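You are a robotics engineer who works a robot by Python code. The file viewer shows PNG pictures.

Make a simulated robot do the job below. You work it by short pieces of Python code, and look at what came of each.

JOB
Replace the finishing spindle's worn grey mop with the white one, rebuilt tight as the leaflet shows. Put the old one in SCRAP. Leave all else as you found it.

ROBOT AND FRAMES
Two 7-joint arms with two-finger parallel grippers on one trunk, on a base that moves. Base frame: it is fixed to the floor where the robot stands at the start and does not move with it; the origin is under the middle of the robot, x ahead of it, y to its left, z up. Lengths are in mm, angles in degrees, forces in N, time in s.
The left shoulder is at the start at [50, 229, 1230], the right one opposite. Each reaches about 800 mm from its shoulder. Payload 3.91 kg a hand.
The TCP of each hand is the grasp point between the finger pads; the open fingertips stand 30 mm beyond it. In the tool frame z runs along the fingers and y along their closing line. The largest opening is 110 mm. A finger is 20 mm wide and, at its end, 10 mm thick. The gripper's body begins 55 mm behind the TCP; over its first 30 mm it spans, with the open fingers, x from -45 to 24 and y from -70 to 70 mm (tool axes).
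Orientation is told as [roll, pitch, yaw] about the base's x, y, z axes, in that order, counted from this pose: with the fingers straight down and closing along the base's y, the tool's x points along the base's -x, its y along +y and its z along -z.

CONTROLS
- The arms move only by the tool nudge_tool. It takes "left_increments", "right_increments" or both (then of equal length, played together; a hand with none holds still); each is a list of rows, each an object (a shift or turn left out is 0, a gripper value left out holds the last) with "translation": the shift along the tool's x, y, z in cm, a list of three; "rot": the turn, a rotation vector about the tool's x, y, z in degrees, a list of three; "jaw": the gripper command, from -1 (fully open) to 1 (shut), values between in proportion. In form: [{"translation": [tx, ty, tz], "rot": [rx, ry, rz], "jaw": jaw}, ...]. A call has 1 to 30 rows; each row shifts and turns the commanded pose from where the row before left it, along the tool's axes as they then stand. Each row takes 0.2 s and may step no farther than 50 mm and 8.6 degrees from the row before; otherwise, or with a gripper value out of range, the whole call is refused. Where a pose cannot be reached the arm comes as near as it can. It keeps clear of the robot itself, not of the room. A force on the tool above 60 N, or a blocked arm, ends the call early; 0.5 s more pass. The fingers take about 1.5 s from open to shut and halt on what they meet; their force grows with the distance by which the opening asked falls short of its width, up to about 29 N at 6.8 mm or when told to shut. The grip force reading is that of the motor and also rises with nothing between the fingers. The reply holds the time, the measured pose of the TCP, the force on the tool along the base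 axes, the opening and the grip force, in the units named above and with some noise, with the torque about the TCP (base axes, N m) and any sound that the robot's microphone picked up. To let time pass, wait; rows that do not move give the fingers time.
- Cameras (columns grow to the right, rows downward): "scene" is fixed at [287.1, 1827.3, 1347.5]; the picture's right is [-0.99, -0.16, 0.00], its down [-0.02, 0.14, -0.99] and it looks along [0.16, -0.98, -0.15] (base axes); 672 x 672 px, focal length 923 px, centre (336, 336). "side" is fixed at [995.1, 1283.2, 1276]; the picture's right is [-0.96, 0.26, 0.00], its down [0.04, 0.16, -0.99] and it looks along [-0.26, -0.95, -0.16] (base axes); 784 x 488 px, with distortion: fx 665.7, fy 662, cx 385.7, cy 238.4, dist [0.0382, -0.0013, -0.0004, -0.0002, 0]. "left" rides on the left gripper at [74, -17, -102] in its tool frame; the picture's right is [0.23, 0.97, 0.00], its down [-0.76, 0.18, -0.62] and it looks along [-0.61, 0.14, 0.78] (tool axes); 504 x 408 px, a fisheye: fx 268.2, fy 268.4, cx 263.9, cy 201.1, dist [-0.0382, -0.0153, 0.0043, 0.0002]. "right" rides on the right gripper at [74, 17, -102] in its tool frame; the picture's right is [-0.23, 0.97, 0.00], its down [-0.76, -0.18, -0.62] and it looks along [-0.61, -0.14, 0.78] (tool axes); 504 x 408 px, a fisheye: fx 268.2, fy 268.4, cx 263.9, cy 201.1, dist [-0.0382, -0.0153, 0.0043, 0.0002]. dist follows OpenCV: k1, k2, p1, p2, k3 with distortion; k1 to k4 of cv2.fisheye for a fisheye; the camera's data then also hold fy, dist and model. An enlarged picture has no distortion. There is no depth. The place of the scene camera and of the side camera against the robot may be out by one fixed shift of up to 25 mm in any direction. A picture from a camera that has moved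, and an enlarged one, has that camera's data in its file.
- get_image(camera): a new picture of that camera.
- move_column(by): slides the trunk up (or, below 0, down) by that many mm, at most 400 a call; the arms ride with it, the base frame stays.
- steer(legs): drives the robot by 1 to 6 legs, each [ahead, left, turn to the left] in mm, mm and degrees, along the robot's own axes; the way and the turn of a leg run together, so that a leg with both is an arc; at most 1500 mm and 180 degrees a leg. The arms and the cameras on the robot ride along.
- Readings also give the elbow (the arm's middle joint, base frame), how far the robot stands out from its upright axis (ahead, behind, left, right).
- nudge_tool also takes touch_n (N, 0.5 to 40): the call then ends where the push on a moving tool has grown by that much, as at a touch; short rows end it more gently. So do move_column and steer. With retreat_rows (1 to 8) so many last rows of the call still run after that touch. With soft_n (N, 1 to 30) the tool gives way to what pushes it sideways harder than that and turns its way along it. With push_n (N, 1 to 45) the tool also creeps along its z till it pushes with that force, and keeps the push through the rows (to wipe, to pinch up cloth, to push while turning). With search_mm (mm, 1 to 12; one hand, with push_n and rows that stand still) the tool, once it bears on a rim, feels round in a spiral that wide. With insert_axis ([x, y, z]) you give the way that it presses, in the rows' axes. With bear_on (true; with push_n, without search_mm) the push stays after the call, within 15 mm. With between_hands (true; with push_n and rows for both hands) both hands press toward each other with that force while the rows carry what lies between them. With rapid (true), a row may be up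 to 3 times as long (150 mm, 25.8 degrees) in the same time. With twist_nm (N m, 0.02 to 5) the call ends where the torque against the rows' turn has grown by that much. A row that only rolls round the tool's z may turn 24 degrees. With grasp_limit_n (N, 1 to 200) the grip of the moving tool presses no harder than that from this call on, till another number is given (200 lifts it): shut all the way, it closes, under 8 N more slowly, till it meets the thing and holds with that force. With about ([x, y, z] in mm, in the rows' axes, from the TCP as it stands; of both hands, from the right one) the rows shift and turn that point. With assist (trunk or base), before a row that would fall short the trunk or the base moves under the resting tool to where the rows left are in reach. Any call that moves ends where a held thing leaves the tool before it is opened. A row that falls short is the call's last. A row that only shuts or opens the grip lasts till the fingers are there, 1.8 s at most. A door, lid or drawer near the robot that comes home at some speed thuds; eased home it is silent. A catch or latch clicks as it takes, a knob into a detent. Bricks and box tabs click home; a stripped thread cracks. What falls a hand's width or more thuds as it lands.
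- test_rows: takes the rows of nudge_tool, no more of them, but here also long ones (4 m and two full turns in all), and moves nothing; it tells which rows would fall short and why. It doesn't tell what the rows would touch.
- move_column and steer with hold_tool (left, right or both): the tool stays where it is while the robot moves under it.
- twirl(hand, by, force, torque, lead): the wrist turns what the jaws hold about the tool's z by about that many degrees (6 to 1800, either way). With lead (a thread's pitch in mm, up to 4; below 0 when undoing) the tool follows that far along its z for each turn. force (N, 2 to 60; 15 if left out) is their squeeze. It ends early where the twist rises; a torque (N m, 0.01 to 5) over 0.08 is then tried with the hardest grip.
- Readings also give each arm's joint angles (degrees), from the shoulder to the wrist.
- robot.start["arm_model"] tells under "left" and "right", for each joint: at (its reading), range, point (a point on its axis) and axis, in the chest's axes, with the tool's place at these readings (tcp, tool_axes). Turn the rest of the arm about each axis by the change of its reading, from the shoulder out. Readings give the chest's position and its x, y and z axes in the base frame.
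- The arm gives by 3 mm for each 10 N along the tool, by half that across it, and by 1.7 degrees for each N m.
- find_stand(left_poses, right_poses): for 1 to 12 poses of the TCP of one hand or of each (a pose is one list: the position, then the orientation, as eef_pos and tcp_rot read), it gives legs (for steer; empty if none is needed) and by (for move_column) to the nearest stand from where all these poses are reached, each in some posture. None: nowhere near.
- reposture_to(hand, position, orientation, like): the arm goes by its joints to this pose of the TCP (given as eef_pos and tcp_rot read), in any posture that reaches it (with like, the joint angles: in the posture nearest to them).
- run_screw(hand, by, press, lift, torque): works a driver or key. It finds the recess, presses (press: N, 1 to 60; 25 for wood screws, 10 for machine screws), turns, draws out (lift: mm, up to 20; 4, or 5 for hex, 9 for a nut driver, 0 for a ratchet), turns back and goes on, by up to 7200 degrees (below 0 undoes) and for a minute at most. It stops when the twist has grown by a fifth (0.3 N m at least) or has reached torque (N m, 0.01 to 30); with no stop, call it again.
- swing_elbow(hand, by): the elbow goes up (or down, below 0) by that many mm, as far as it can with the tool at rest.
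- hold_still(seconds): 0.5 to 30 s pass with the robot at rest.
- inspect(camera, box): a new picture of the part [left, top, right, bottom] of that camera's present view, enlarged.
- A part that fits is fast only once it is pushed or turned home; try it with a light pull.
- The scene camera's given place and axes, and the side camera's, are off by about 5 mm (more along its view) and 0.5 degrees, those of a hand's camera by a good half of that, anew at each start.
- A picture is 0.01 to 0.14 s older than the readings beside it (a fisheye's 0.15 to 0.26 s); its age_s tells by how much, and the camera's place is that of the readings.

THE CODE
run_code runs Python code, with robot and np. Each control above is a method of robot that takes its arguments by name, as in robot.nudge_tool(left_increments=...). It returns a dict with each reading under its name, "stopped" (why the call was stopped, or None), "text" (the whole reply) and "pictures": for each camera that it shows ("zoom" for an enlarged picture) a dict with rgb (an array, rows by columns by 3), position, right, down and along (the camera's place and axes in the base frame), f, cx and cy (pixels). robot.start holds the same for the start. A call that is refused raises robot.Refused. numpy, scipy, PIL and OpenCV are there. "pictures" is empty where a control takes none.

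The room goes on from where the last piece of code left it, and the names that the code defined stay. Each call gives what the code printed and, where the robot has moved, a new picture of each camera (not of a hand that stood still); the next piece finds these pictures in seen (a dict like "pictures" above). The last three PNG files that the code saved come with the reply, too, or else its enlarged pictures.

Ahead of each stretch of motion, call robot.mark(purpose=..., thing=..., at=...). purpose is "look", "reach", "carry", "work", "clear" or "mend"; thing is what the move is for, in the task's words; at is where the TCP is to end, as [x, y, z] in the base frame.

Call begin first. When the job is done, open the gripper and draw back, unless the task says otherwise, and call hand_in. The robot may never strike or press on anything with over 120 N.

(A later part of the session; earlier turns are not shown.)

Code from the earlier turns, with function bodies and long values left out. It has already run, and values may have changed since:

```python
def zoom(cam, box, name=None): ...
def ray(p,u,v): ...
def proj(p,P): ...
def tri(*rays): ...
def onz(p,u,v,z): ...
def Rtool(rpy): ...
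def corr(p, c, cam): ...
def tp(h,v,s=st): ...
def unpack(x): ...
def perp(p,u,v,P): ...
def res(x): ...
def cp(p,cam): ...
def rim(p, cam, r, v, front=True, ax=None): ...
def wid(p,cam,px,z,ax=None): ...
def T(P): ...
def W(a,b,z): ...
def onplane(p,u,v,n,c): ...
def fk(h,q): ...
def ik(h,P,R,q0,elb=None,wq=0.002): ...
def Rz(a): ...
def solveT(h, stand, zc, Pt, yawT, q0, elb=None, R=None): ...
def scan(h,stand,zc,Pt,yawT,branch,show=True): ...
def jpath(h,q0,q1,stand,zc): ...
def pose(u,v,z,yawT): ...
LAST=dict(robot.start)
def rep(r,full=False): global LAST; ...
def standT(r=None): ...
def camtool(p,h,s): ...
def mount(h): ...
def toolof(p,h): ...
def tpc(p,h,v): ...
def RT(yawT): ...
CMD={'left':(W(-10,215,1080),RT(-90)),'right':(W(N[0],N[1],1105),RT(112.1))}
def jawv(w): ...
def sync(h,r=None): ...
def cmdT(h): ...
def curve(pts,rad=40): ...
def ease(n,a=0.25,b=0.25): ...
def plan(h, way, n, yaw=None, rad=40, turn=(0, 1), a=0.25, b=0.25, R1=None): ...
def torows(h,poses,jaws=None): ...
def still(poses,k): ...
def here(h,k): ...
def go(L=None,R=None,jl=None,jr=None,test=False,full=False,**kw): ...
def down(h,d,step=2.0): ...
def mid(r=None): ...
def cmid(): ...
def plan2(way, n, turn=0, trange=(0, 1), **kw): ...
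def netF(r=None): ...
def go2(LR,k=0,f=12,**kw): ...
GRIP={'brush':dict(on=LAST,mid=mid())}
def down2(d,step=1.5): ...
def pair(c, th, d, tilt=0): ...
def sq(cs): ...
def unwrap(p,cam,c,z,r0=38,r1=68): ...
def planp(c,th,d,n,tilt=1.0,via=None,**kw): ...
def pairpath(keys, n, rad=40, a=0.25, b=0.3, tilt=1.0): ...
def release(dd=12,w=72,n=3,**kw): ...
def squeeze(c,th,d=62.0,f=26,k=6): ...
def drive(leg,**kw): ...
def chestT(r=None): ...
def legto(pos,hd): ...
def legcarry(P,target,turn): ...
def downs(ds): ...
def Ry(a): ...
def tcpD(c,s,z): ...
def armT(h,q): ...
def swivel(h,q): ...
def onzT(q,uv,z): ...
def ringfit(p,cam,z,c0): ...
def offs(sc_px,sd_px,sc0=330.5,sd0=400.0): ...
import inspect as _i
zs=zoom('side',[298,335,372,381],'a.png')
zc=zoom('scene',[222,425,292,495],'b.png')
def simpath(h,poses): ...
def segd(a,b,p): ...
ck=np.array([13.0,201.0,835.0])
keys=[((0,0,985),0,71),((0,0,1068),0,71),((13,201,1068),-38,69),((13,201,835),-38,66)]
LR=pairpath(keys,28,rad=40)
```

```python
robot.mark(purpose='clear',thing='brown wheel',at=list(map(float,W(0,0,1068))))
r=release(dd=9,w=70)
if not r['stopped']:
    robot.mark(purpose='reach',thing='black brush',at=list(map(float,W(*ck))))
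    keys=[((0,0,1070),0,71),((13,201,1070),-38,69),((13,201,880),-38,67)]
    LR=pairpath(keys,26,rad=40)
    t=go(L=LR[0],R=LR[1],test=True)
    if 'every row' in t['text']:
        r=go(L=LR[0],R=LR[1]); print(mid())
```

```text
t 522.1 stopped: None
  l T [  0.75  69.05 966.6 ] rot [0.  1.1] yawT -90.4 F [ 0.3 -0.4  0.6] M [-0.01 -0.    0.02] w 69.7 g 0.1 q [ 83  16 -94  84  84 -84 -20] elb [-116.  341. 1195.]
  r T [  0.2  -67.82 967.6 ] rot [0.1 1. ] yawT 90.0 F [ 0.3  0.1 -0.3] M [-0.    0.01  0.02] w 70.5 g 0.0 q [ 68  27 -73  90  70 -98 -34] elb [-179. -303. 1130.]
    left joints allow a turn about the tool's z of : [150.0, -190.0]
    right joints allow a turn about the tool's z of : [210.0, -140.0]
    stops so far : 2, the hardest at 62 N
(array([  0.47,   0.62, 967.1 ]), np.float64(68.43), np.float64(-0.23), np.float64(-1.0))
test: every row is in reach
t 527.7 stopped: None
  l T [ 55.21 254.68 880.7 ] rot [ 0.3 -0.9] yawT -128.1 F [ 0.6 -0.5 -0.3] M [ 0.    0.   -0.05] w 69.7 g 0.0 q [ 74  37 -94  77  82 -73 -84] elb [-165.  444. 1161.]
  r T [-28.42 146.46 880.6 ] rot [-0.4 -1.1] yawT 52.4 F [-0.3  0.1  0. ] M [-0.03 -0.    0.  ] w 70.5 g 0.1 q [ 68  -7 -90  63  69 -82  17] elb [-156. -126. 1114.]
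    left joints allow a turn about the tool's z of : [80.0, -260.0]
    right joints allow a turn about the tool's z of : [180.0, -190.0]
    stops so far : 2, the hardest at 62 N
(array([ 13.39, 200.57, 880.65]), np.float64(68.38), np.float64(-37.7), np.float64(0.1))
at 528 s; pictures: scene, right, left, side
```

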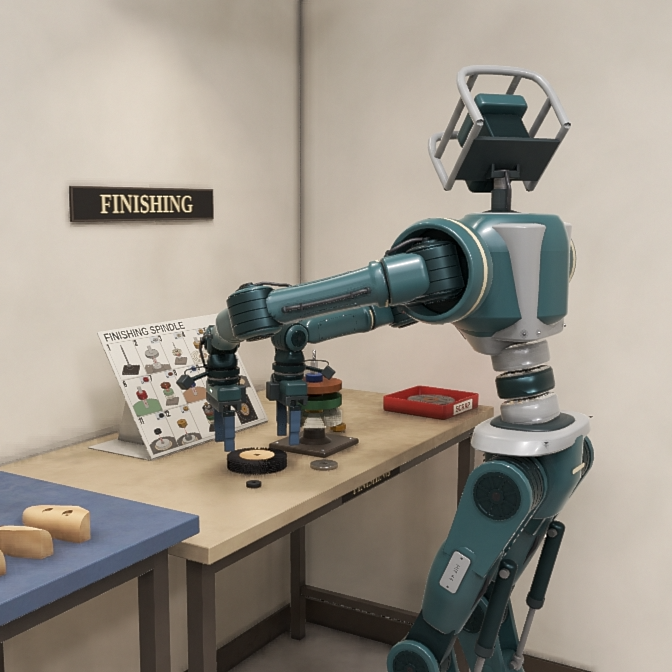

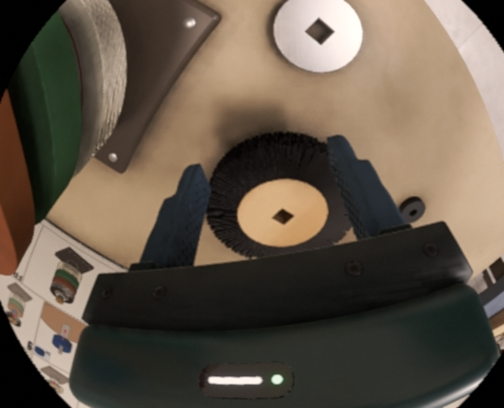

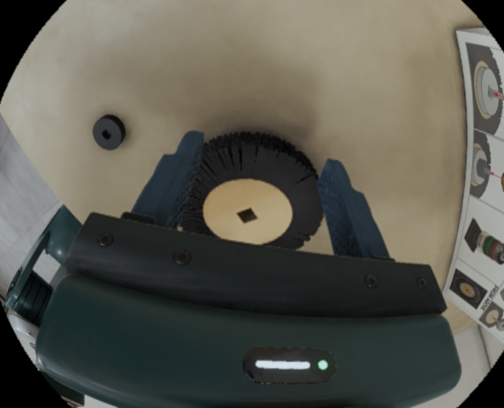

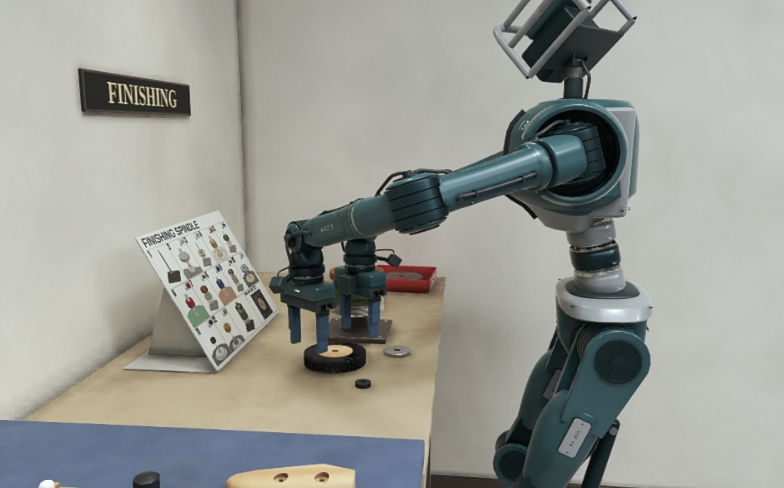

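```python
zl=zoom('left',[207,183,287,248],'a.png'); zr=zoom('right',[243,183,323,248],'b.png'); zf=zoom('right',[270,0,370,80],'c.png')
```

```text
at 528 s; pictures: a.png, b.png, c.png
```

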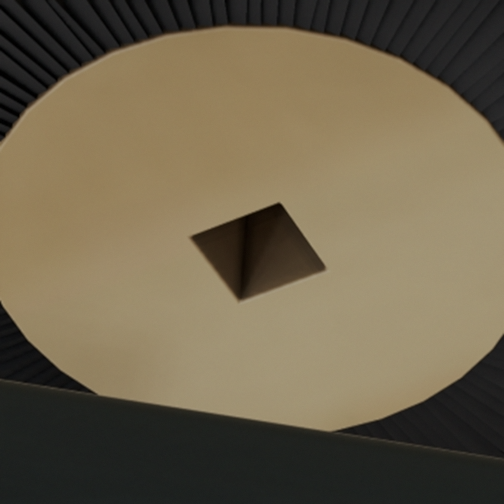

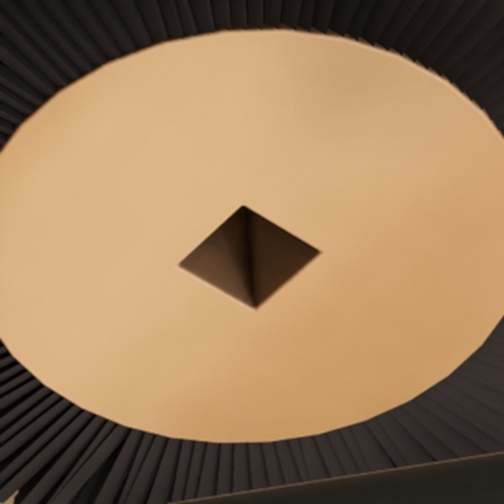

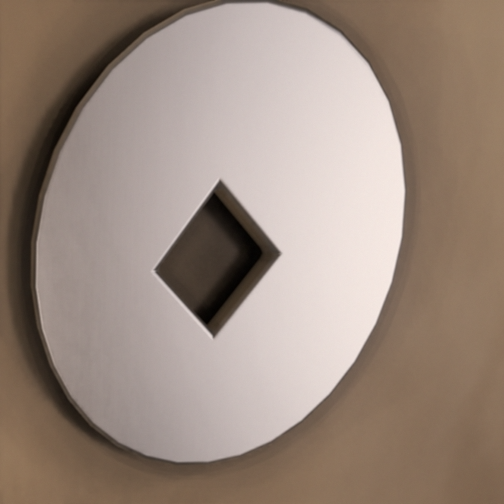

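```python
cl=[(190,237),(280,202),(327,269),(239,302)]; cr=[(178,265),(244,205),(322,252),(256,310)]
for z in (825,826,827): print(z,sq(onzT(cp(zl,'left'),cl,z)),sq(onzT(cp(zr,'right'),cr,z)))
for z in (807,808): print(sq(onzT(cp(zf,'right'),[(220,179),(282,254),(214,339),(153,271)],z)))
```

```text
825 (array([ 13.17, 197.74, 825.  ]), np.float64(2.04), np.float64(13.19)) (array([ 13.14, 199.33, 825.  ]), np.float64(1.62), np.float64(13.0))
826 (array([ 13.64, 198.55, 826.  ]), np.float64(2.04), np.float64(13.11)) (array([ 12.48, 198.66, 826.  ]), np.float64(1.62), np.float64(12.92))
827 (array([ 14.11, 199.37, 827.  ]), np.float64(2.04), np.float64(13.02)) (array([ 11.82, 197.98, 827.  ]), np.float64(1.62), np.float64(12.83))
(array([-104.8 ,  127.41,  807.  ]), np.float64(0.76), np.float64(14.11))
(array([-104.7 ,  127.23,  808.  ]), np.float64(0.76), np.float64(14.03))
at 528 s; pictures: none, as the robot has not moved
```

```python
sync('left'); sync('right')
ck=np.array([13.1,198.7,835.0])
Ll,Rr=planp(ck,-38,66,7,via=[(ck+[0,0,30],67.5)],rad=10)
r=go(L=Ll,R=Rr); print(mid())
if not r['stopped']:
    r=squeeze(ck,-38,d=62.3)
zoom('scene',[210,400,300,490],'a.png'); zoom('side',[285,315,385,380],'b.png')
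```

```text
t 529.5 stopped: None
  l T [ 51.65 250.96 834.4 ] rot [ 0.3 -0.9] yawT -128.2 F [ 0.1 -0.3 -0.1] M [0.01 0.   0.01] w 69.7 g 0.1 q [ 70  34 -95  72  80 -69 -85] elb [-165.  432. 1135.]
  r T [-28.17 147.97 833.7 ] rot [ 0.3 -0.8] yawT 52.0 F [-1.   0.1  0. ] M [0.02 0.01 0.  ] w 70.5 g 0.1 q [ 64  -9 -91  56  67 -77  14] elb [-169. -114. 1095.]
    left joints allow a turn about the tool's z of : [80.0, -260.0]
    right joints allow a turn about the tool's z of : [180.0, -180.0]
    stops so far : 2, the hardest at 62 N
(array([ 11.74, 199.46, 834.05]), np.float64(65.15), np.float64(-37.77), np.float64(0.7))
t 530.2 stopped: None
  l T [ 50.41 248.95 835.  ] rot [ 0.3 -0.8] yawT -128.1 F [ 0.1 -0.2 -0.2] M [-0.01 -0.01  0.02] w 69.7 g 0.1 q [ 70  34 -95  72  79 -69 -84] elb [-165.  432. 1135.]
  r T [-26.21 149.52 834.1 ] rot [ 0.4 -0.7] yawT 51.7 F [ 0.4 -0.  -0.2] M [-0.04  0.01  0.  ] w 70.5 g 0.2 q [ 64 -10 -91  55  67 -77  13] elb [-169. -108. 1097.]
    left joints allow a turn about the tool's z of : [80.0, -260.0]
    right joints allow a turn about the tool's z of : [170.0, -180.0]
    stops so far : 2, the hardest at 62 N
t 531.6 stopped: None
  l T [ 49.46 249.43 835.5 ] rot [0.2 0.7] yawT -126.5 F [17.2 19.  -2.4] M [ 0.24 -0.37  0.28] w 70.3 g 2.2 q [ 70  34 -95  73  77 -69 -81] elb [-162.  435. 1134.]
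  r T [-24.28 154.08 834.4 ] rot [0.5 0.6] yawT 51.6 F [-18.7 -18.4   5.2] M [-0.15  0.19 -0.02] w 71.3 g 4.5 q [ 64 -12 -91  50  68 -78  11] elb [-168.  -96. 1096.]
    left_mean force : [18.13, 7.84, -1.46]
    right_mean force : [-19.08, -7.93, 4.69]
    left joints allow a turn about the tool's z of : [90.0, -150.0]
    right joints allow a turn about the tool's z of : [150.0, -170.0]
    stops so far : 2, the hardest at 62 N
  mid (array([ 12.59, 201.75, 834.95]), np.float64(60.27), np.float64(-37.72), np.float64(1.1)) F (array([13.8, 14.1, -1.5]), array([-14.7, -14.5,   4.7]), array([-0.8, -0.4,  3.2]))
at 532 s; pictures: scene, right, left, side, a.png, b.png
```

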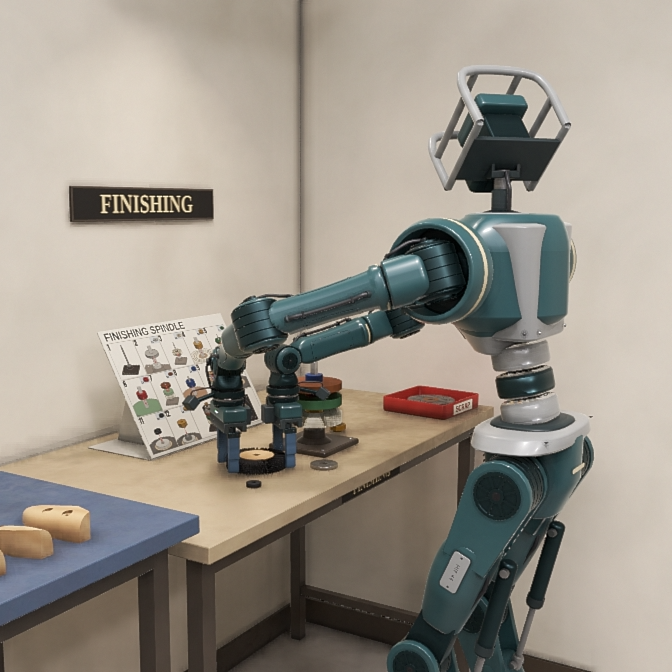

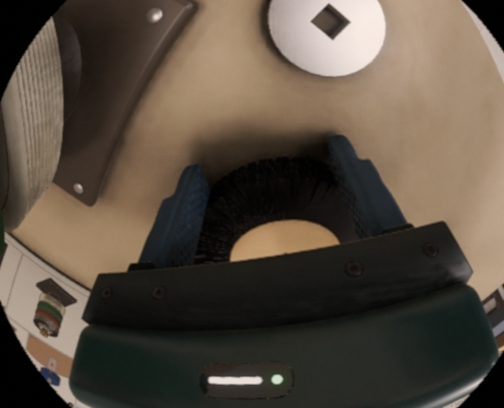

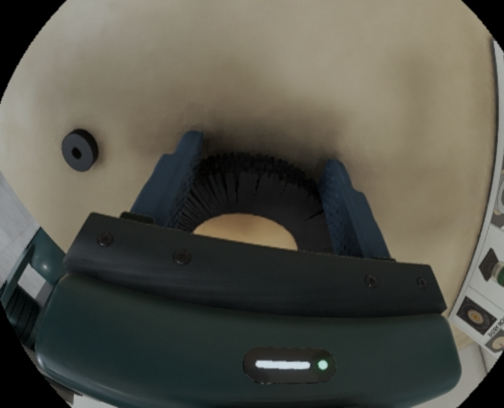

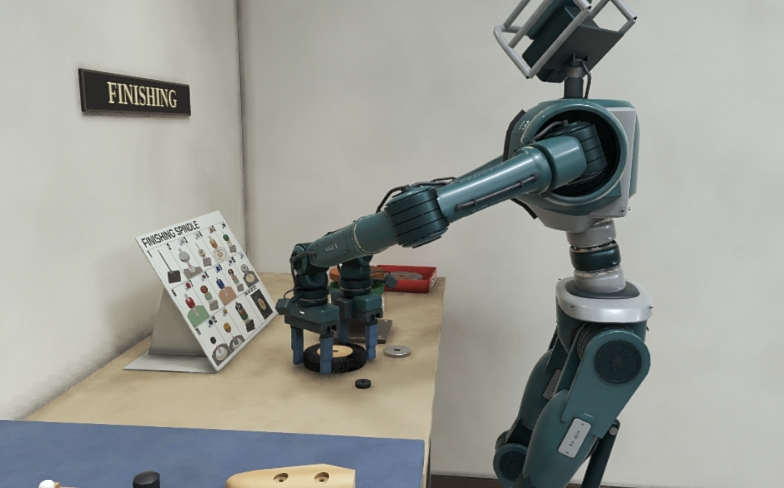

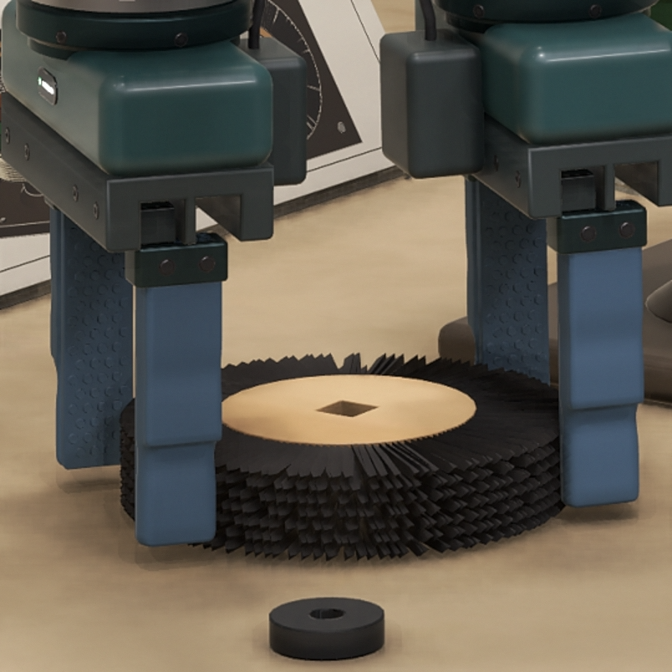

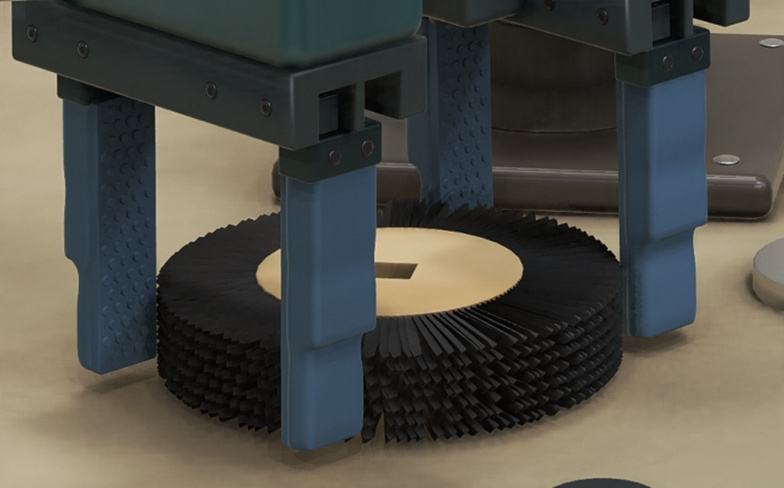

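```python
robot.mark(purpose='carry',thing='black brush',at=list(map(float,W(-0.6,0,999))))
c=cmid()
Ll,Rr=plan2([c+np.array([0,0,45])],8,a=0.6,b=0.2)
Ll=here('left',2)+Ll; Rr=here('right',2)+Rr
r=go2((Ll,Rr),f=26,jl={0:0},jr={0:0},grasp_limit_n=10)
m=mid(); F=netF()
ok=(not r['stopped']) and 58.5<m[1]<64 and np.linalg.norm(F[0][:2])>18 and min(r['left_gripper_width'],r['right_gripper_width'])>58 and abs(m[3])<4 and abs(m[2]+38)<4
print(ok)
if ok:
    c=cmid(); m=mid()[0]; off=c-m
    LR=plan2([np.array([c[0],c[1],1080+off[2]])],16)
    r=go2(LR,k=1,f=26)
zoom('scene',[210,300,300,390],'a.png')
```

```text
t 538.8 stopped: None
  l T [ 50.61 250.86 880.5 ] rot [0.2 0.7] yawT -126.4 F [18.9 19.4 -2.5] M [ 0.43 -0.35  0.42] w 70.4 g 8.4 q [ 74  36 -93  79  79 -75 -80] elb [-167.  443. 1155.]
  r T [-24.06 154.6  876.9 ] rot [0.5 0.5] yawT 51.7 F [-18.7 -18.2   2. ] M [-0.14  0.17  0.02] w 71.5 g 8.4 q [ 67 -10 -88  57  69 -83  14] elb [-158. -105. 1113.]
    left joints allow a turn about the tool's z of : [90.0, -150.0]
    right joints allow a turn about the tool's z of : [150.0, -170.0]
    stops so far : 2, the hardest at 62 N
  mid (array([ 13.27, 202.73, 878.7 ]), np.float64(60.94), np.float64(-37.8), np.float64(3.6)) F (array([18.9, 19.4, -2.5]), array([-18.7, -18.2,   2. ]), array([ 0.1,  1.2, -0.5]))
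True
t 542.8 stopped: None
  l T [  50.29  247.93 1081.7 ] rot [0.1 0.6] yawT -126.1 F [18.6 19.  -0.6] M [ 0.31 -0.28  0.4 ] w 70.4 g 8.3 q [ 90  40 -83  86  89 -97 -78] elb [-164.  460. 1233.]
  r T [ -22.87  153.25 1079.3 ] rot [0.5 0.5] yawT 51.9 F [-19.8 -18.6  -0.2] M [-0.28  0.2   0.06] w 71.5 g 8.1 q [  84   -9  -73   66   78 -104   19] elb [-139. -117. 1204.]
    left joints allow a turn about the tool's z of : [90.0, -250.0]
    right joints allow a turn about the tool's z of : [160.0, -190.0]
    stops so far : 2, the hardest at 62 N
  mid (array([  13.71,  200.59, 1080.5 ]), np.float64(59.84), np.float64(-37.69), np.float64(2.4)) F (array([18.6, 19. , -0.6]), array([-19.8, -18.6,  -0.2]), array([-1.2,  0.4, -0.8]))
at 544 s; pictures: scene, right, left, side, a.png
```

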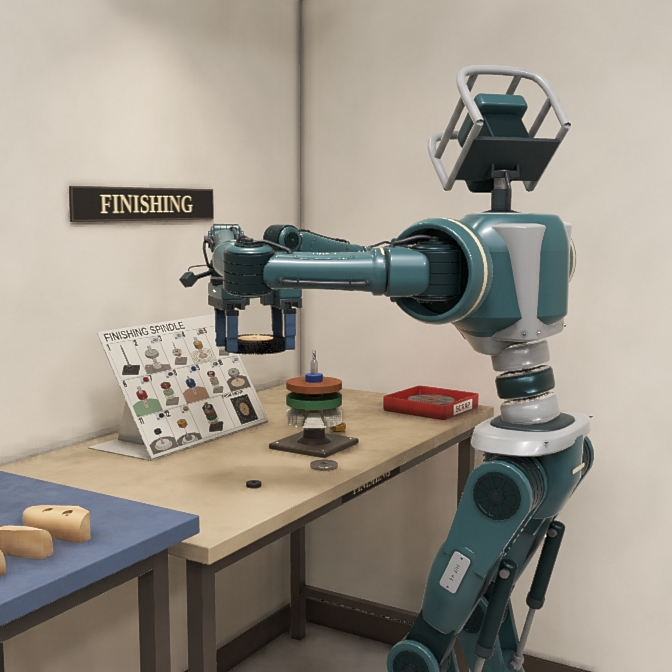

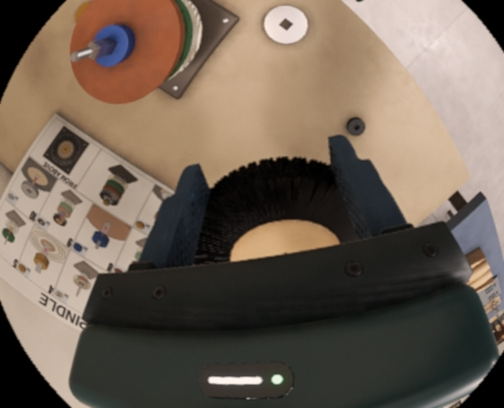

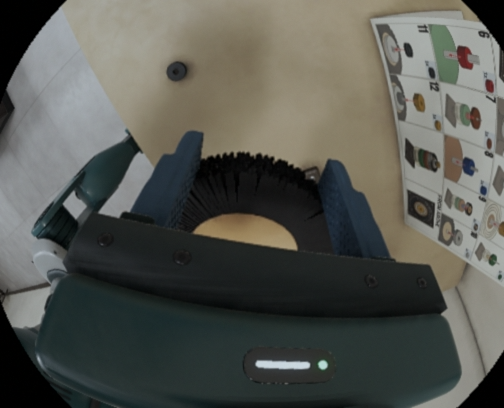

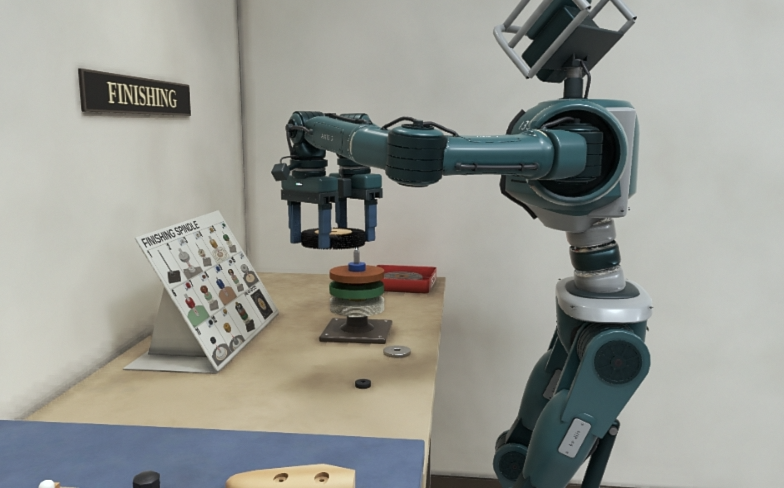

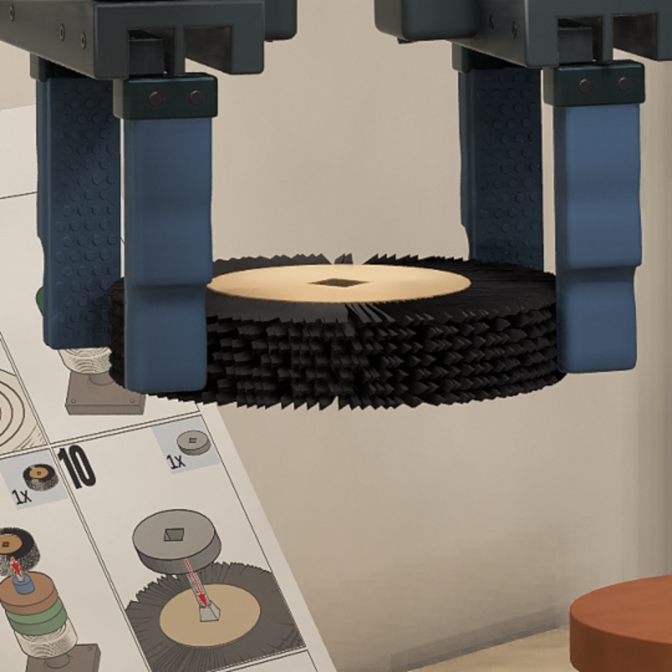

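```python
leg=legcarry(mid()[0],(-0.2,0.5),-1.8); print(leg)
r=drive(leg)
za=zoom('scene',[270,300,360,390],'a.png'); zb=zoom('side',[310,200,400,290],'b.png')
```

```text
[-7.3, -185.2, -1.8]
t 552.5 stopped: None
  l T [  37.72   51.9  1081.1 ] rot [0.2 0.5] yawT -127.9 F [19.9 18.7 -0.8] M [ 0.41 -0.27  0.46] w 70.3 g 8.1 q [ 90  40 -83  86  89 -97 -78] elb [-166.  267. 1232.]
  r T [ -37.92  -40.12 1079.5 ] rot [0.6 0.7] yawT 50.3 F [-19.7 -17.4  -0.2] M [-0.31  0.23  0.12] w 71.6 g 8.6 q [  84   -9  -73   66   78 -104   19] elb [-158. -308. 1203.]
    stops so far : 2, the hardest at 62 N
  stand (np.float64(-497.7), np.float64(-121.0), -4.4) chest [-498.13 -119.07 1227.2 ] mid (array([  -0.1 ,    5.89, 1080.3 ]), np.float64(59.56), np.float64(-39.42), np.float64(1.6)) cmid [  -0.8     4.16 1080.8 ] F (array([19.9, 18.7, -0.8]), array([-19.7, -17.4,  -0.2]), array([ 0.2,  1.3, -1. ]))
at 554 s; pictures: scene, right, left, side, a.png, b.png
```

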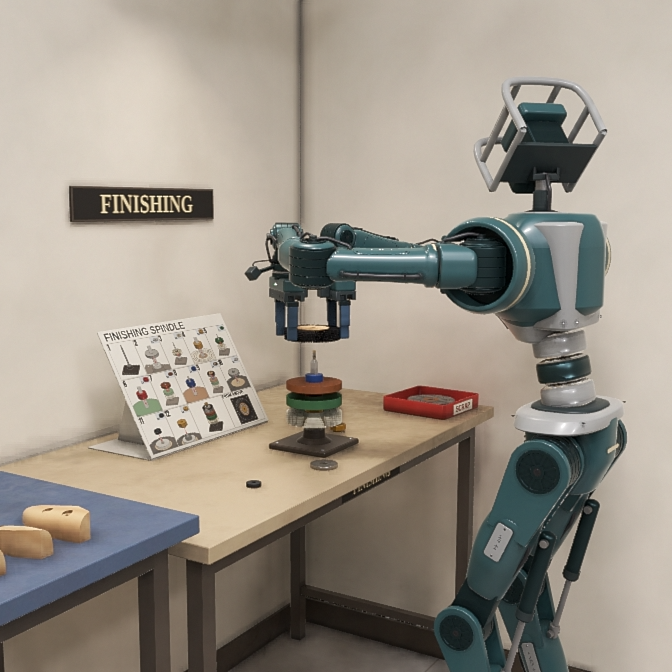

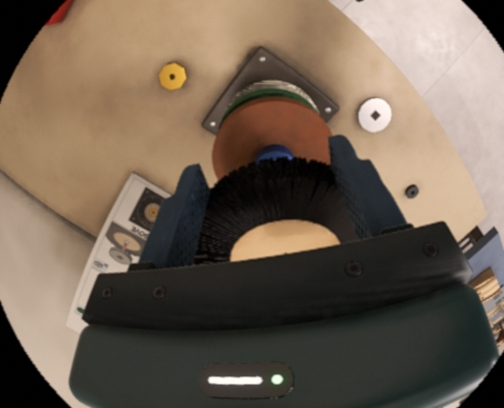

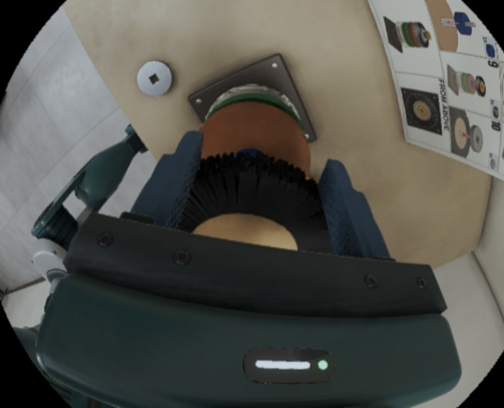

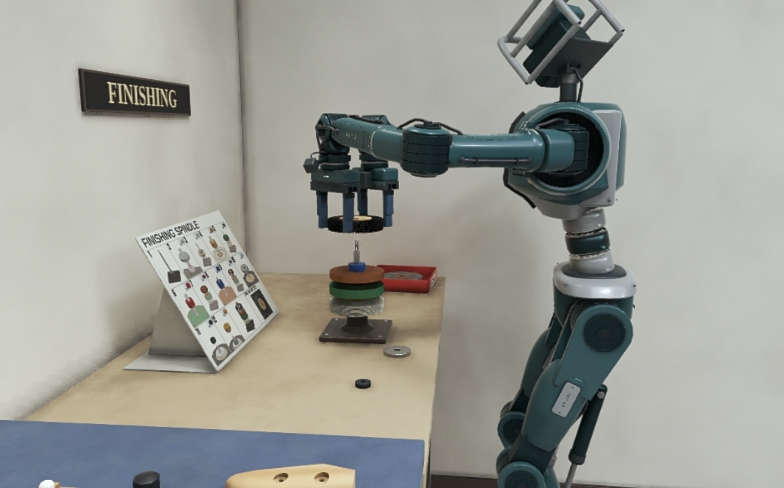

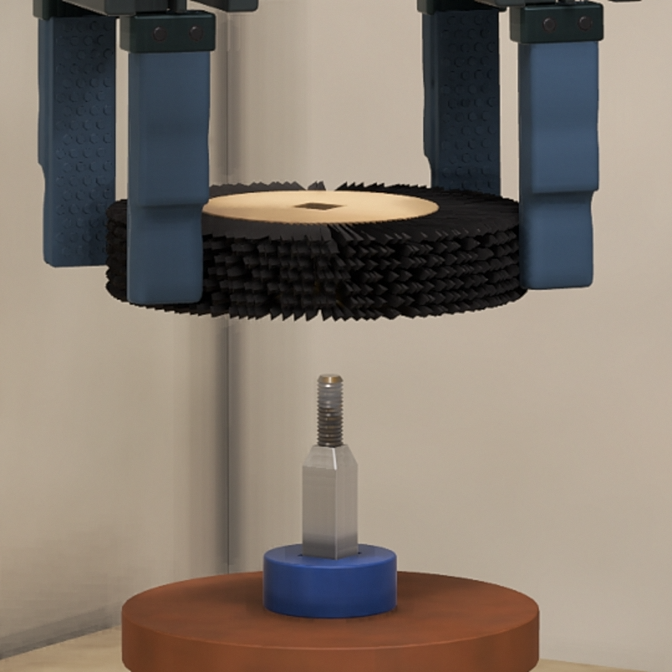

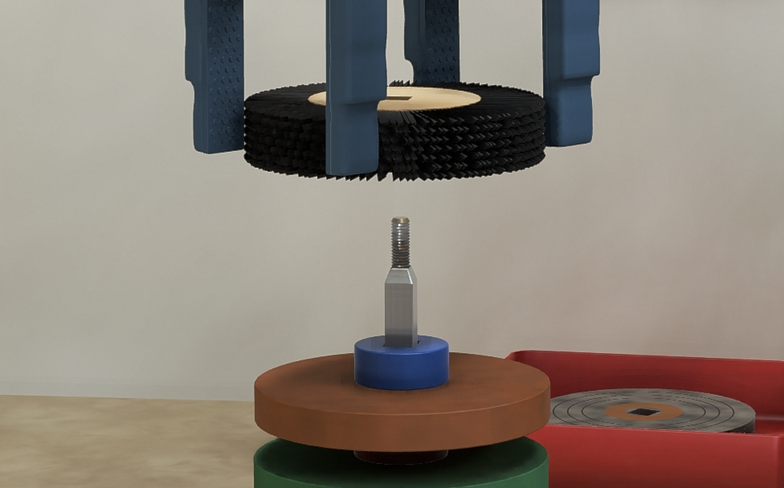

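```python
d=offs(316.5,394.5,sd0=399.7); print(d)
c=cmid()
r=go2(plan2([c+np.array([-d[0],-d[1],-21])],9),k=1,f=26)
za=zoom('scene',[270,300,360,390],'a.png'); zb=zoom('side',[310,200,400,290],'b.png'); zc=zoom('scene',[302,322,327,347],'c.png')
```

```text
[1.34 5.65]
t 558.3 stopped: None
  l T [  36.77   47.84 1060.3 ] rot [0.2 0.5] yawT -127.9 F [20.  17.7 -1. ] M [ 0.38 -0.29  0.37] w 70.3 g 8.7 q [ 88  39 -83  87  88 -95 -77] elb [-170.  266. 1224.]
  r T [ -38.8   -46.74 1058.8 ] rot [0.6 0.6] yawT 50.2 F [-20.3 -17.8  -0.3] M [-0.25  0.19  0.11] w 71.6 g 7.9 q [  82   -7  -74   69   77 -102   19] elb [-161. -315. 1189.]
    left joints allow a turn about the tool's z of : [90.0, -250.0]
    right joints allow a turn about the tool's z of : [160.0, -190.0]
    stops so far : 2, the hardest at 62 N
  mid (array([  -1.01,    0.55, 1059.55]), np.float64(60.54), np.float64(-38.62), np.float64(1.5)) F (array([20. , 17.7, -1. ]), array([-20.3, -17.8,  -0.3]), array([-0.3, -0.1, -1.3]))
at 561 s; pictures: scene, right, left, side, a.png, b.png, c.png
```

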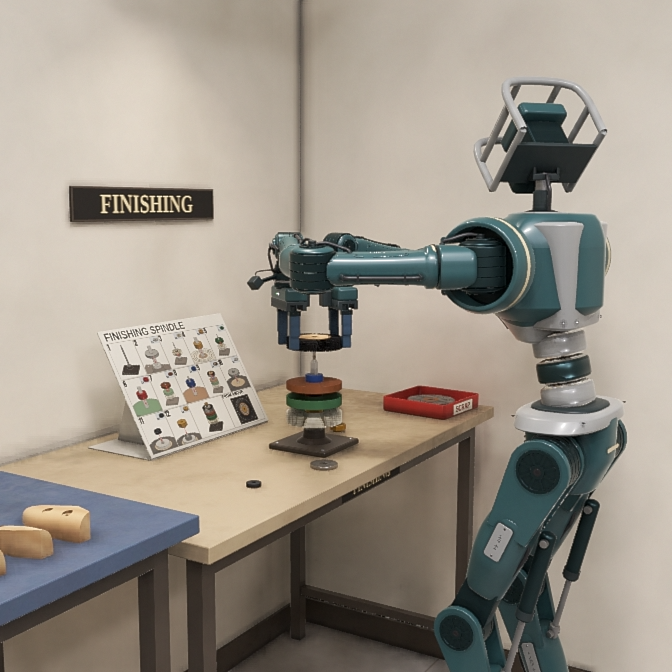

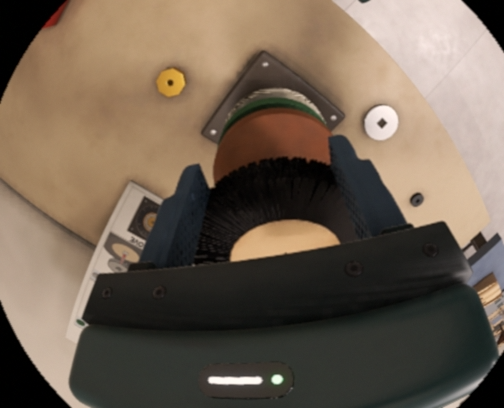

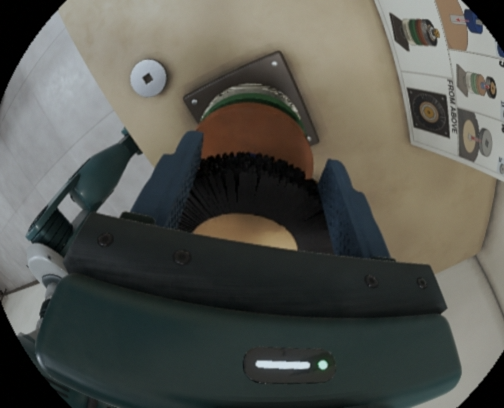

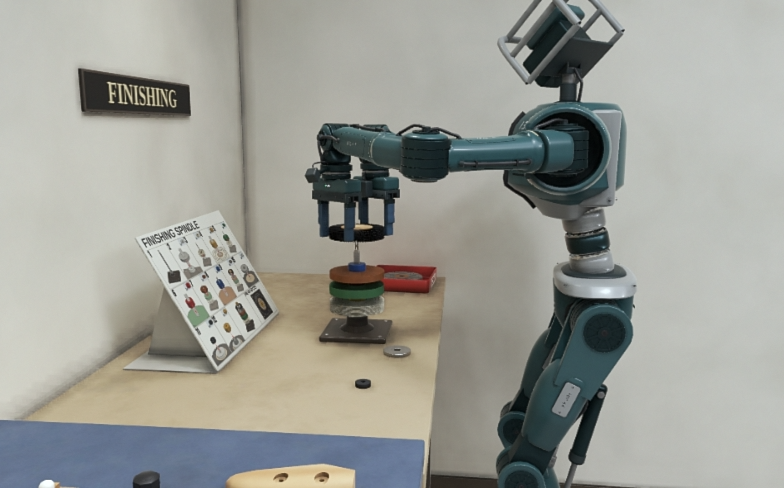

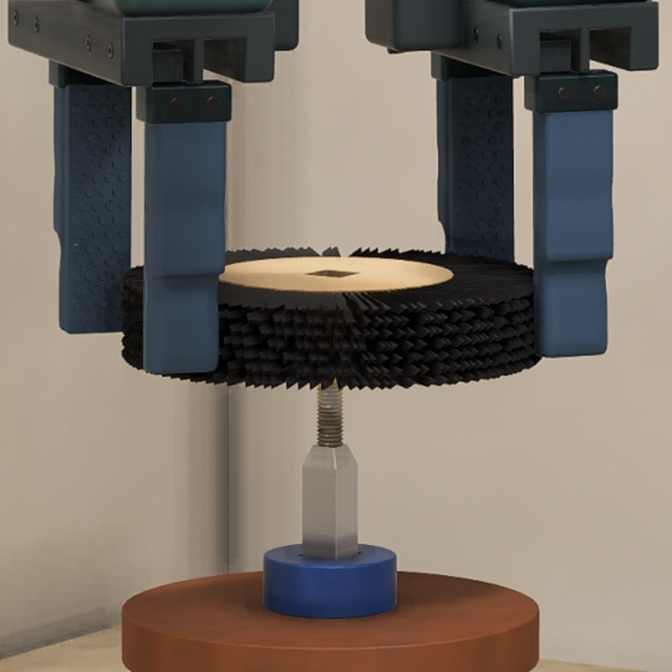

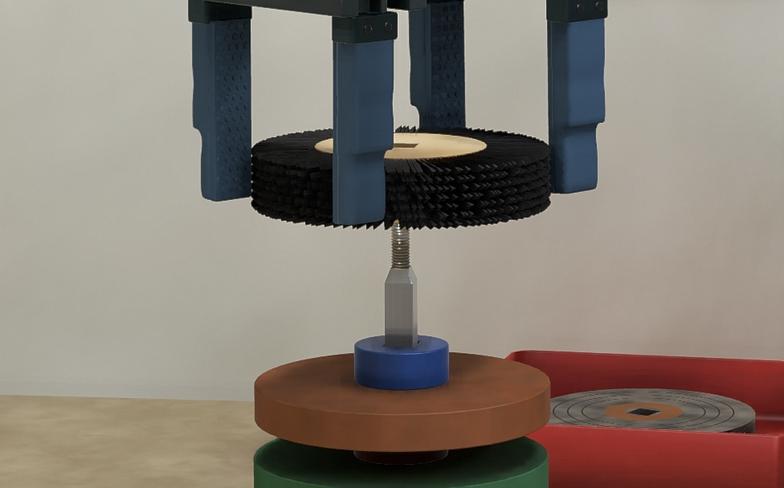

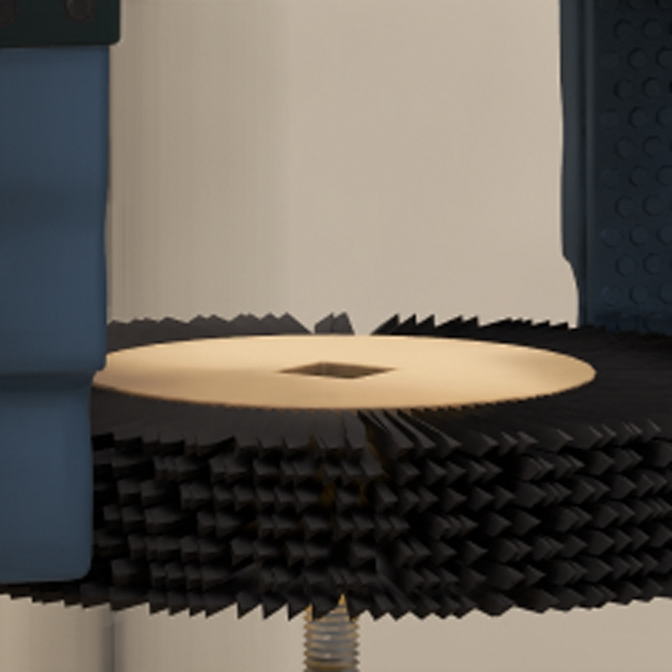

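```python
c=cmid()
r=go2(plan2([c+np.array([0.3,0,-6]),c+np.array([0.3,0,-54])],14,rad=3,a=0.15,b=0.25),k=0,f=26)
F=netF()
if not r['stopped'] and np.linalg.norm(F[2])<5:
    r=go2(down2(10.5,1.5),f=26,touch_n=4.5)
zoom('scene',[270,330,360,420],'a.png'); zoom('side',[310,230,400,320],'b.png')
```

```text
t 566.0 stopped: None
  l T [  37.1    48.09 1005.9 ] rot [0.2 0.6] yawT -128.0 F [19.5 17.9 -1.7] M [ 0.39 -0.35  0.33] w 70.3 g 8.6 q [ 83  39 -85  86  84 -90 -77] elb [-169.  266. 1196.]
  r T [ -39.21  -46.8  1005.6 ] rot [0.4 0.5] yawT 50.1 F [-19.4 -16.9   0.8] M [-0.25  0.25  0.07] w 71.6 g 8.4 q [ 76  -7 -78  68  73 -98  18] elb [-164. -318. 1160.]
    left joints allow a turn about the tool's z of : [90.0, -150.0]
    right joints allow a turn about the tool's z of : [160.0, -190.0]
    stops so far : 2, the hardest at 62 N
  mid (array([  -1.05,    0.64, 1005.75]), np.float64(60.88), np.float64(-38.81), np.float64(0.3)) F (array([19.5, 17.9, -1.7]), array([-19.4, -16.9,   0.8]), array([ 0.1,  1. , -0.9]))
t 568.0 stopped: stopped in row 6 (left hand): the force on the tool changed by as much as was asked; the commanded pose now lies on the row's line, as far along as the tool got
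  l T [  37.93   50.04 1001.7 ] rot [0.2 1.2] yawT -127.5 F [ 4.   3.5 -0.9] M [ 0.02 -0.01  0.04] w 65.1 g 2.6 q [ 82  39 -85  86  83 -90 -77] elb [-168.  264. 1199.]
  r T [ -41.27  -46.77 1000.  ] rot [0.4 0.7] yawT 50.2 F [-4.1 -2.2 -0.7] M [0.   0.08 0.1 ] w 67.1 g 4.4 q [ 76  -7 -78  68  72 -98  18] elb [-166. -318. 1161.]
    left joints allow a turn about the tool's z of : [90.0, -250.0]
    right joints allow a turn about the tool's z of : [160.0, -190.0]
    stops so far : 2, the hardest at 62 N
  mid (array([  -1.67,    1.64, 1000.85]), np.float64(62.54), np.float64(-39.29), np.float64(1.7)) F (array([ 4. ,  3.5, -0.9]), array([-4.1, -2.2, -0.7]), array([-0.1,  1.3, -1.6]))
at 570 s; pictures: scene, right, left, side, a.png, b.png
```

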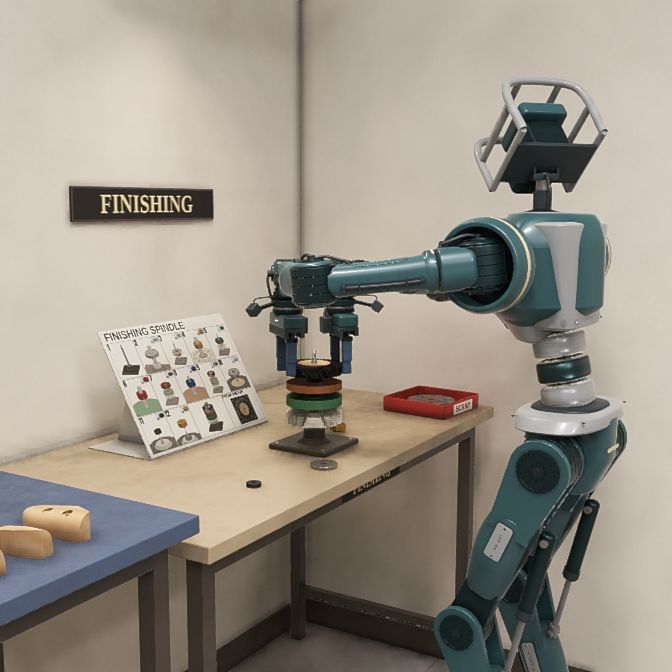

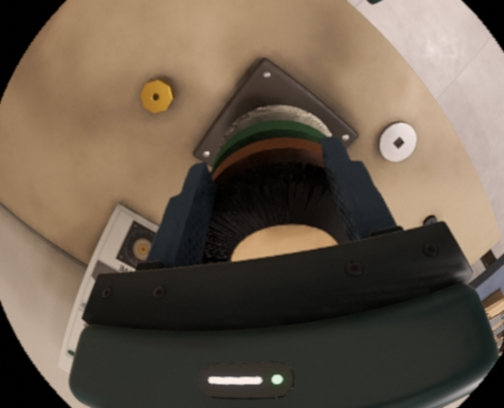

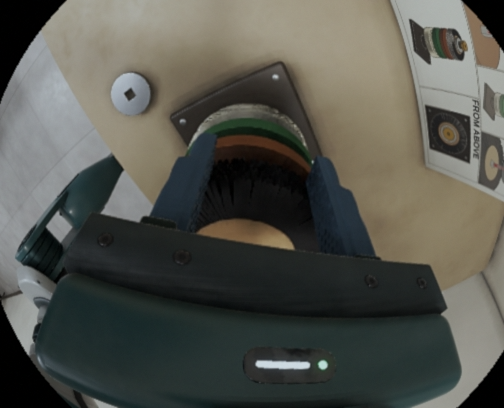

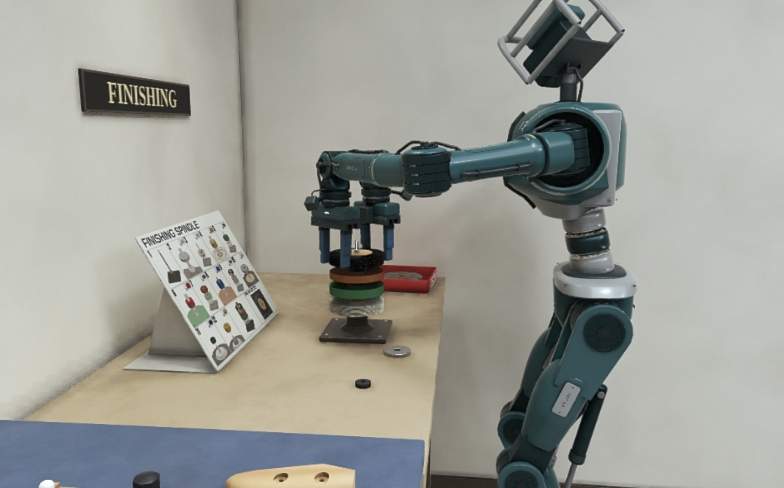

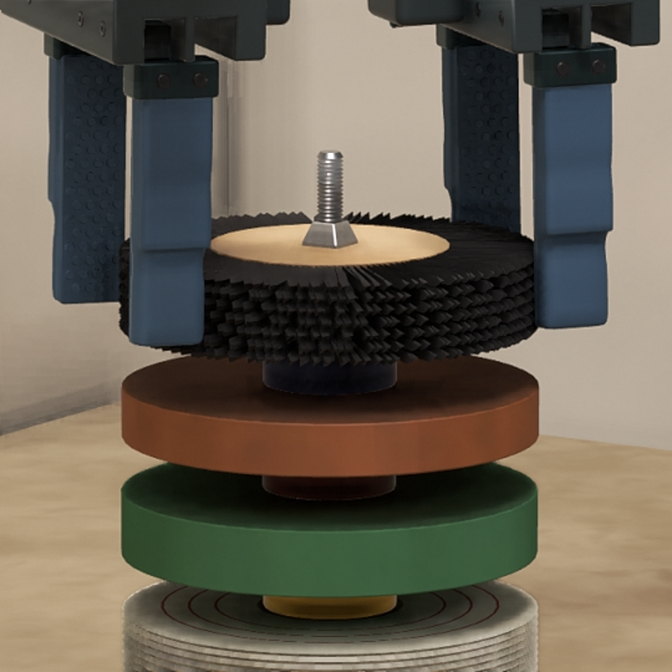

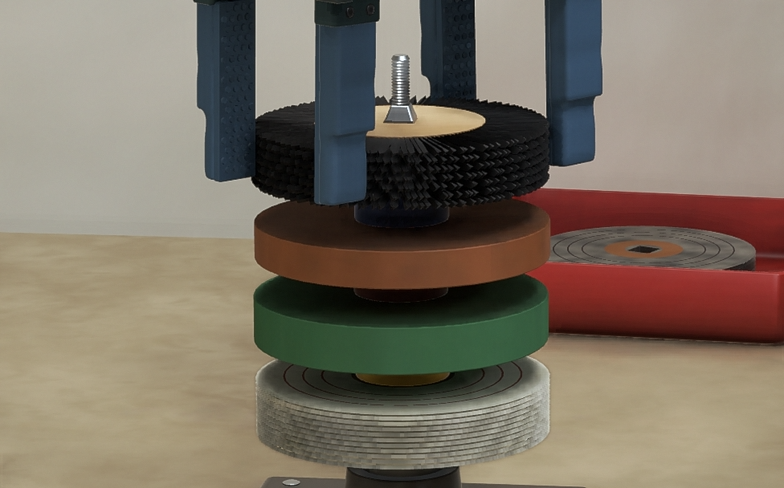

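```python
def handpts(h,w):
    pts=[]
    def box(x0,x1,y0,y1,z0,z1,s=6):
        g=np.stack(np.meshgrid(np.linspace(x0,x1,max(2,int((x1-x0)/s)+1)),np.linspace(y0,y1,max(2,int((y1-y0)/s)+1)),np.linspace(z0,z1,max(2,int((z1-z0)/s)+1))),-1).reshape(-1,3); pts.append(g)
    box(-10,10,w/2,w/2+15,-55,30); box(-10,10,-w/2-15,-w/2,-55,30)
    box(-45,24,-70,70,-85,-55,10); box(-50,50,-70,70,-200,-85,15)
    cy=-17 if h=='left' else 17; box(55,105,cy-25,cy+25,-135,-85,10)
    return np.concatenate(pts)
def clear(h,poses,w,top=992):
    G=handpts(h,w); out=[]
    for P,R in poses:
        X=(Rz(22.1)@R@G.T).T+T(P); rr=np.linalg.norm(X[:,:2],axis=1)
        d1=np.hypot(np.maximum(rr-62.5,0),np.maximum(X[:,2]-top,0)); d2=np.hypot(np.maximum(rr-8,0),np.maximum(X[:,2]-1026,0))
        out.append(round(float(min(d1.min(),d2.min()))))
    return out
sv=dict(CMD)
(CMD['left'],CMD['right'])=pair((-1,1,1000.5),-39,69,1.0)
pf=np.array([-104.8,127.2,832.0]); pn=np.array([28.0,-148.8,832.0])
Ll=plan('left',[(50,85,1010),(-70,145,1005),(pf[0],pf[1],950),(pf[0],pf[1],872)],17,yaw=-90,turn=(0.05,0.6))
Rr=plan('right',[(-60,-85,1010),(10,-152,1000),(pn[0],pn[1],950),(pn[0],pn[1],885)],17,yaw=90,turn=(0.05,0.6))
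print(clear('left',Ll,74)); print(clear('right',Rr,70))
CMD.update(sv)
for h,ps in (('left',Ll),('right',Rr)):
    for q,e,pts,cam,Pt in simpath(h,ps)[::4]:
        print(h[0],Pt.round(),'q',q.round(),round(e,1),'elb',pts[3].round(),'d_fore',round(segd(pts[3],pts[5],np.array([0,0,1019.]))))
```

```text
[8, 13, 20, 24, 27, 33, 42, 53, 64, 54, 39, 28, 27, 22, 22, 22, 22]
[8, 14, 24, 34, 42, 49, 57, 66, 66, 58, 48, 42, 41, 37, 36, 36, 36]
l [  43.   58. 1002.] q [ 82.  40. -84.  84.  85. -90. -81.] 0.0 elb [-172.  269. 1195.] d_fore 188
l [   5.  108. 1008.] q [ 81.  51. -84.  95.  85. -90. -67.] 0.0 elb [-210.  319. 1199.] d_fore 210
l [-70. 139. 996.] q [ 78.  65. -84. 114.  84. -88. -42.] 0.0 elb [-267.  366. 1200.] d_fore 228
l [-104.  127.  924.] q [ 70.  65. -89. 118.  74. -79. -32.] 0.0 elb [-274.  367. 1177.] d_fore 190
l [-105.  127.  872.] q [ 65.  63. -92. 113.  69. -73. -31.] 0.0 elb [-269.  360. 1159.] d_fore 170
r [ -46.  -55. 1001.] q [ 75.  -4. -78.  73.  72. -97.  19.] 0.0 elb [-165. -332. 1155.] d_fore 188
r [ -37. -106. 1007.] q [ 76.   4. -78.  80.  74. -98.   3.] 0.0 elb [-165. -378. 1158.] d_fore 211
r [  10. -148.  990.] q [ 77.   7. -79.  71.  75. -94. -28.] 0.0 elb [-165. -392. 1163.] d_fore 219
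r [  28. -149.  926.] q [ 73.   4. -82.  61.  72. -87. -38.] 0.0 elb [-170. -375. 1138.] d_fore 180
r [  28. -149.  885.] q [ 69.   2. -84.  57.  70. -83. -40.] 0.0 elb [-176. -366. 1120.] d_fore 161
at 570 s; pictures: none, as the robot has not moved
```

```python
robot.mark(purpose='clear',thing='black brush',at=list(map(float,W(42,55,1001))))
r=release(dd=9,w=70)
if not r['stopped']:
    robot.mark(purpose='reach',thing='upper flange',at=list(map(float,W(*pf))))
    Ll=plan('left',[(50,85,1010),(-70,145,1005),(pf[0],pf[1],950),(pf[0],pf[1],872)],17,yaw=-90,turn=(0.05,0.6))
    Rr=plan('right',[(-60,-85,1010),(10,-152,1000),(pn[0],pn[1],950),(pn[0],pn[1],885)],17,yaw=90,turn=(0.05,0.6))
    print(min(clear('left',Ll[2:],74)),min(clear('right',Rr[2:],70)))
    t=go(L=Ll,R=Rr,test=True)
    if 'every row' in t['text']:
        r=go(L=Ll,R=Rr,jl={6:76},jr={6:56},grasp_limit_n=200)
zoom('scene',[280,340,350,410],'a.png')
```

```text
t 571.6 stopped: None
  l T [  42.14   55.09 1000.8 ] rot [0.3 0.6] yawT -128.1 F [-0.7  0.8 -0.5] M [ 0.02 -0.02 -0.03] w 70.2 g 0.1 q [ 82  40 -85  85  83 -90 -79] elb [-171.  269. 1194.]
  r T [-43.57 -53.86 998.3 ] rot [0.3 0.4] yawT 50.4 F [-0.5  0.9  0.4] M [ 0.01 -0.01 -0.01] w 70.3 g 0.1 q [ 75  -5 -78  71  72 -98  19] elb [-164. -325. 1153.]
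    left joints allow a turn about the tool's z of : [90.0, -250.0]
    right joints allow a turn about the tool's z of : [160.0, -190.0]
    stops so far : 2, the hardest at 62 N
(array([ -0.72,   0.62, 999.55]), np.float64(69.32), np.float64(-38.19), np.float64(2.5))
21 25
test: every row is in reach
t 575.5 stopped: None
  l T [-104.41  125.75  873.4 ] rot [ 0.1 -0.2] yawT -90.0 F [ 0.8 -0.1 -0.6] M [-0.    0.03 -0.01] w 76.0 g 0.1 q [ 65  63 -92 114  69 -72 -31] elb [-269.  359. 1160.]
  r T [  27.61 -147.02  886.  ] rot [0.2 0. ] yawT 89.5 F [-0.   0.9  0.1] M [-0.01 -0.    0.04] w 56.1 g 0.2 q [ 69   2 -84  57  70 -83 -39] elb [-177. -365. 1120.]
    left joints allow a turn about the tool's z of : [140.0, -210.0]
    right joints allow a turn about the tool's z of : [220.0, -130.0]
    stops so far : 2, the hardest at 62 N
at 576 s; pictures: scene, right, left, side, a.png
```

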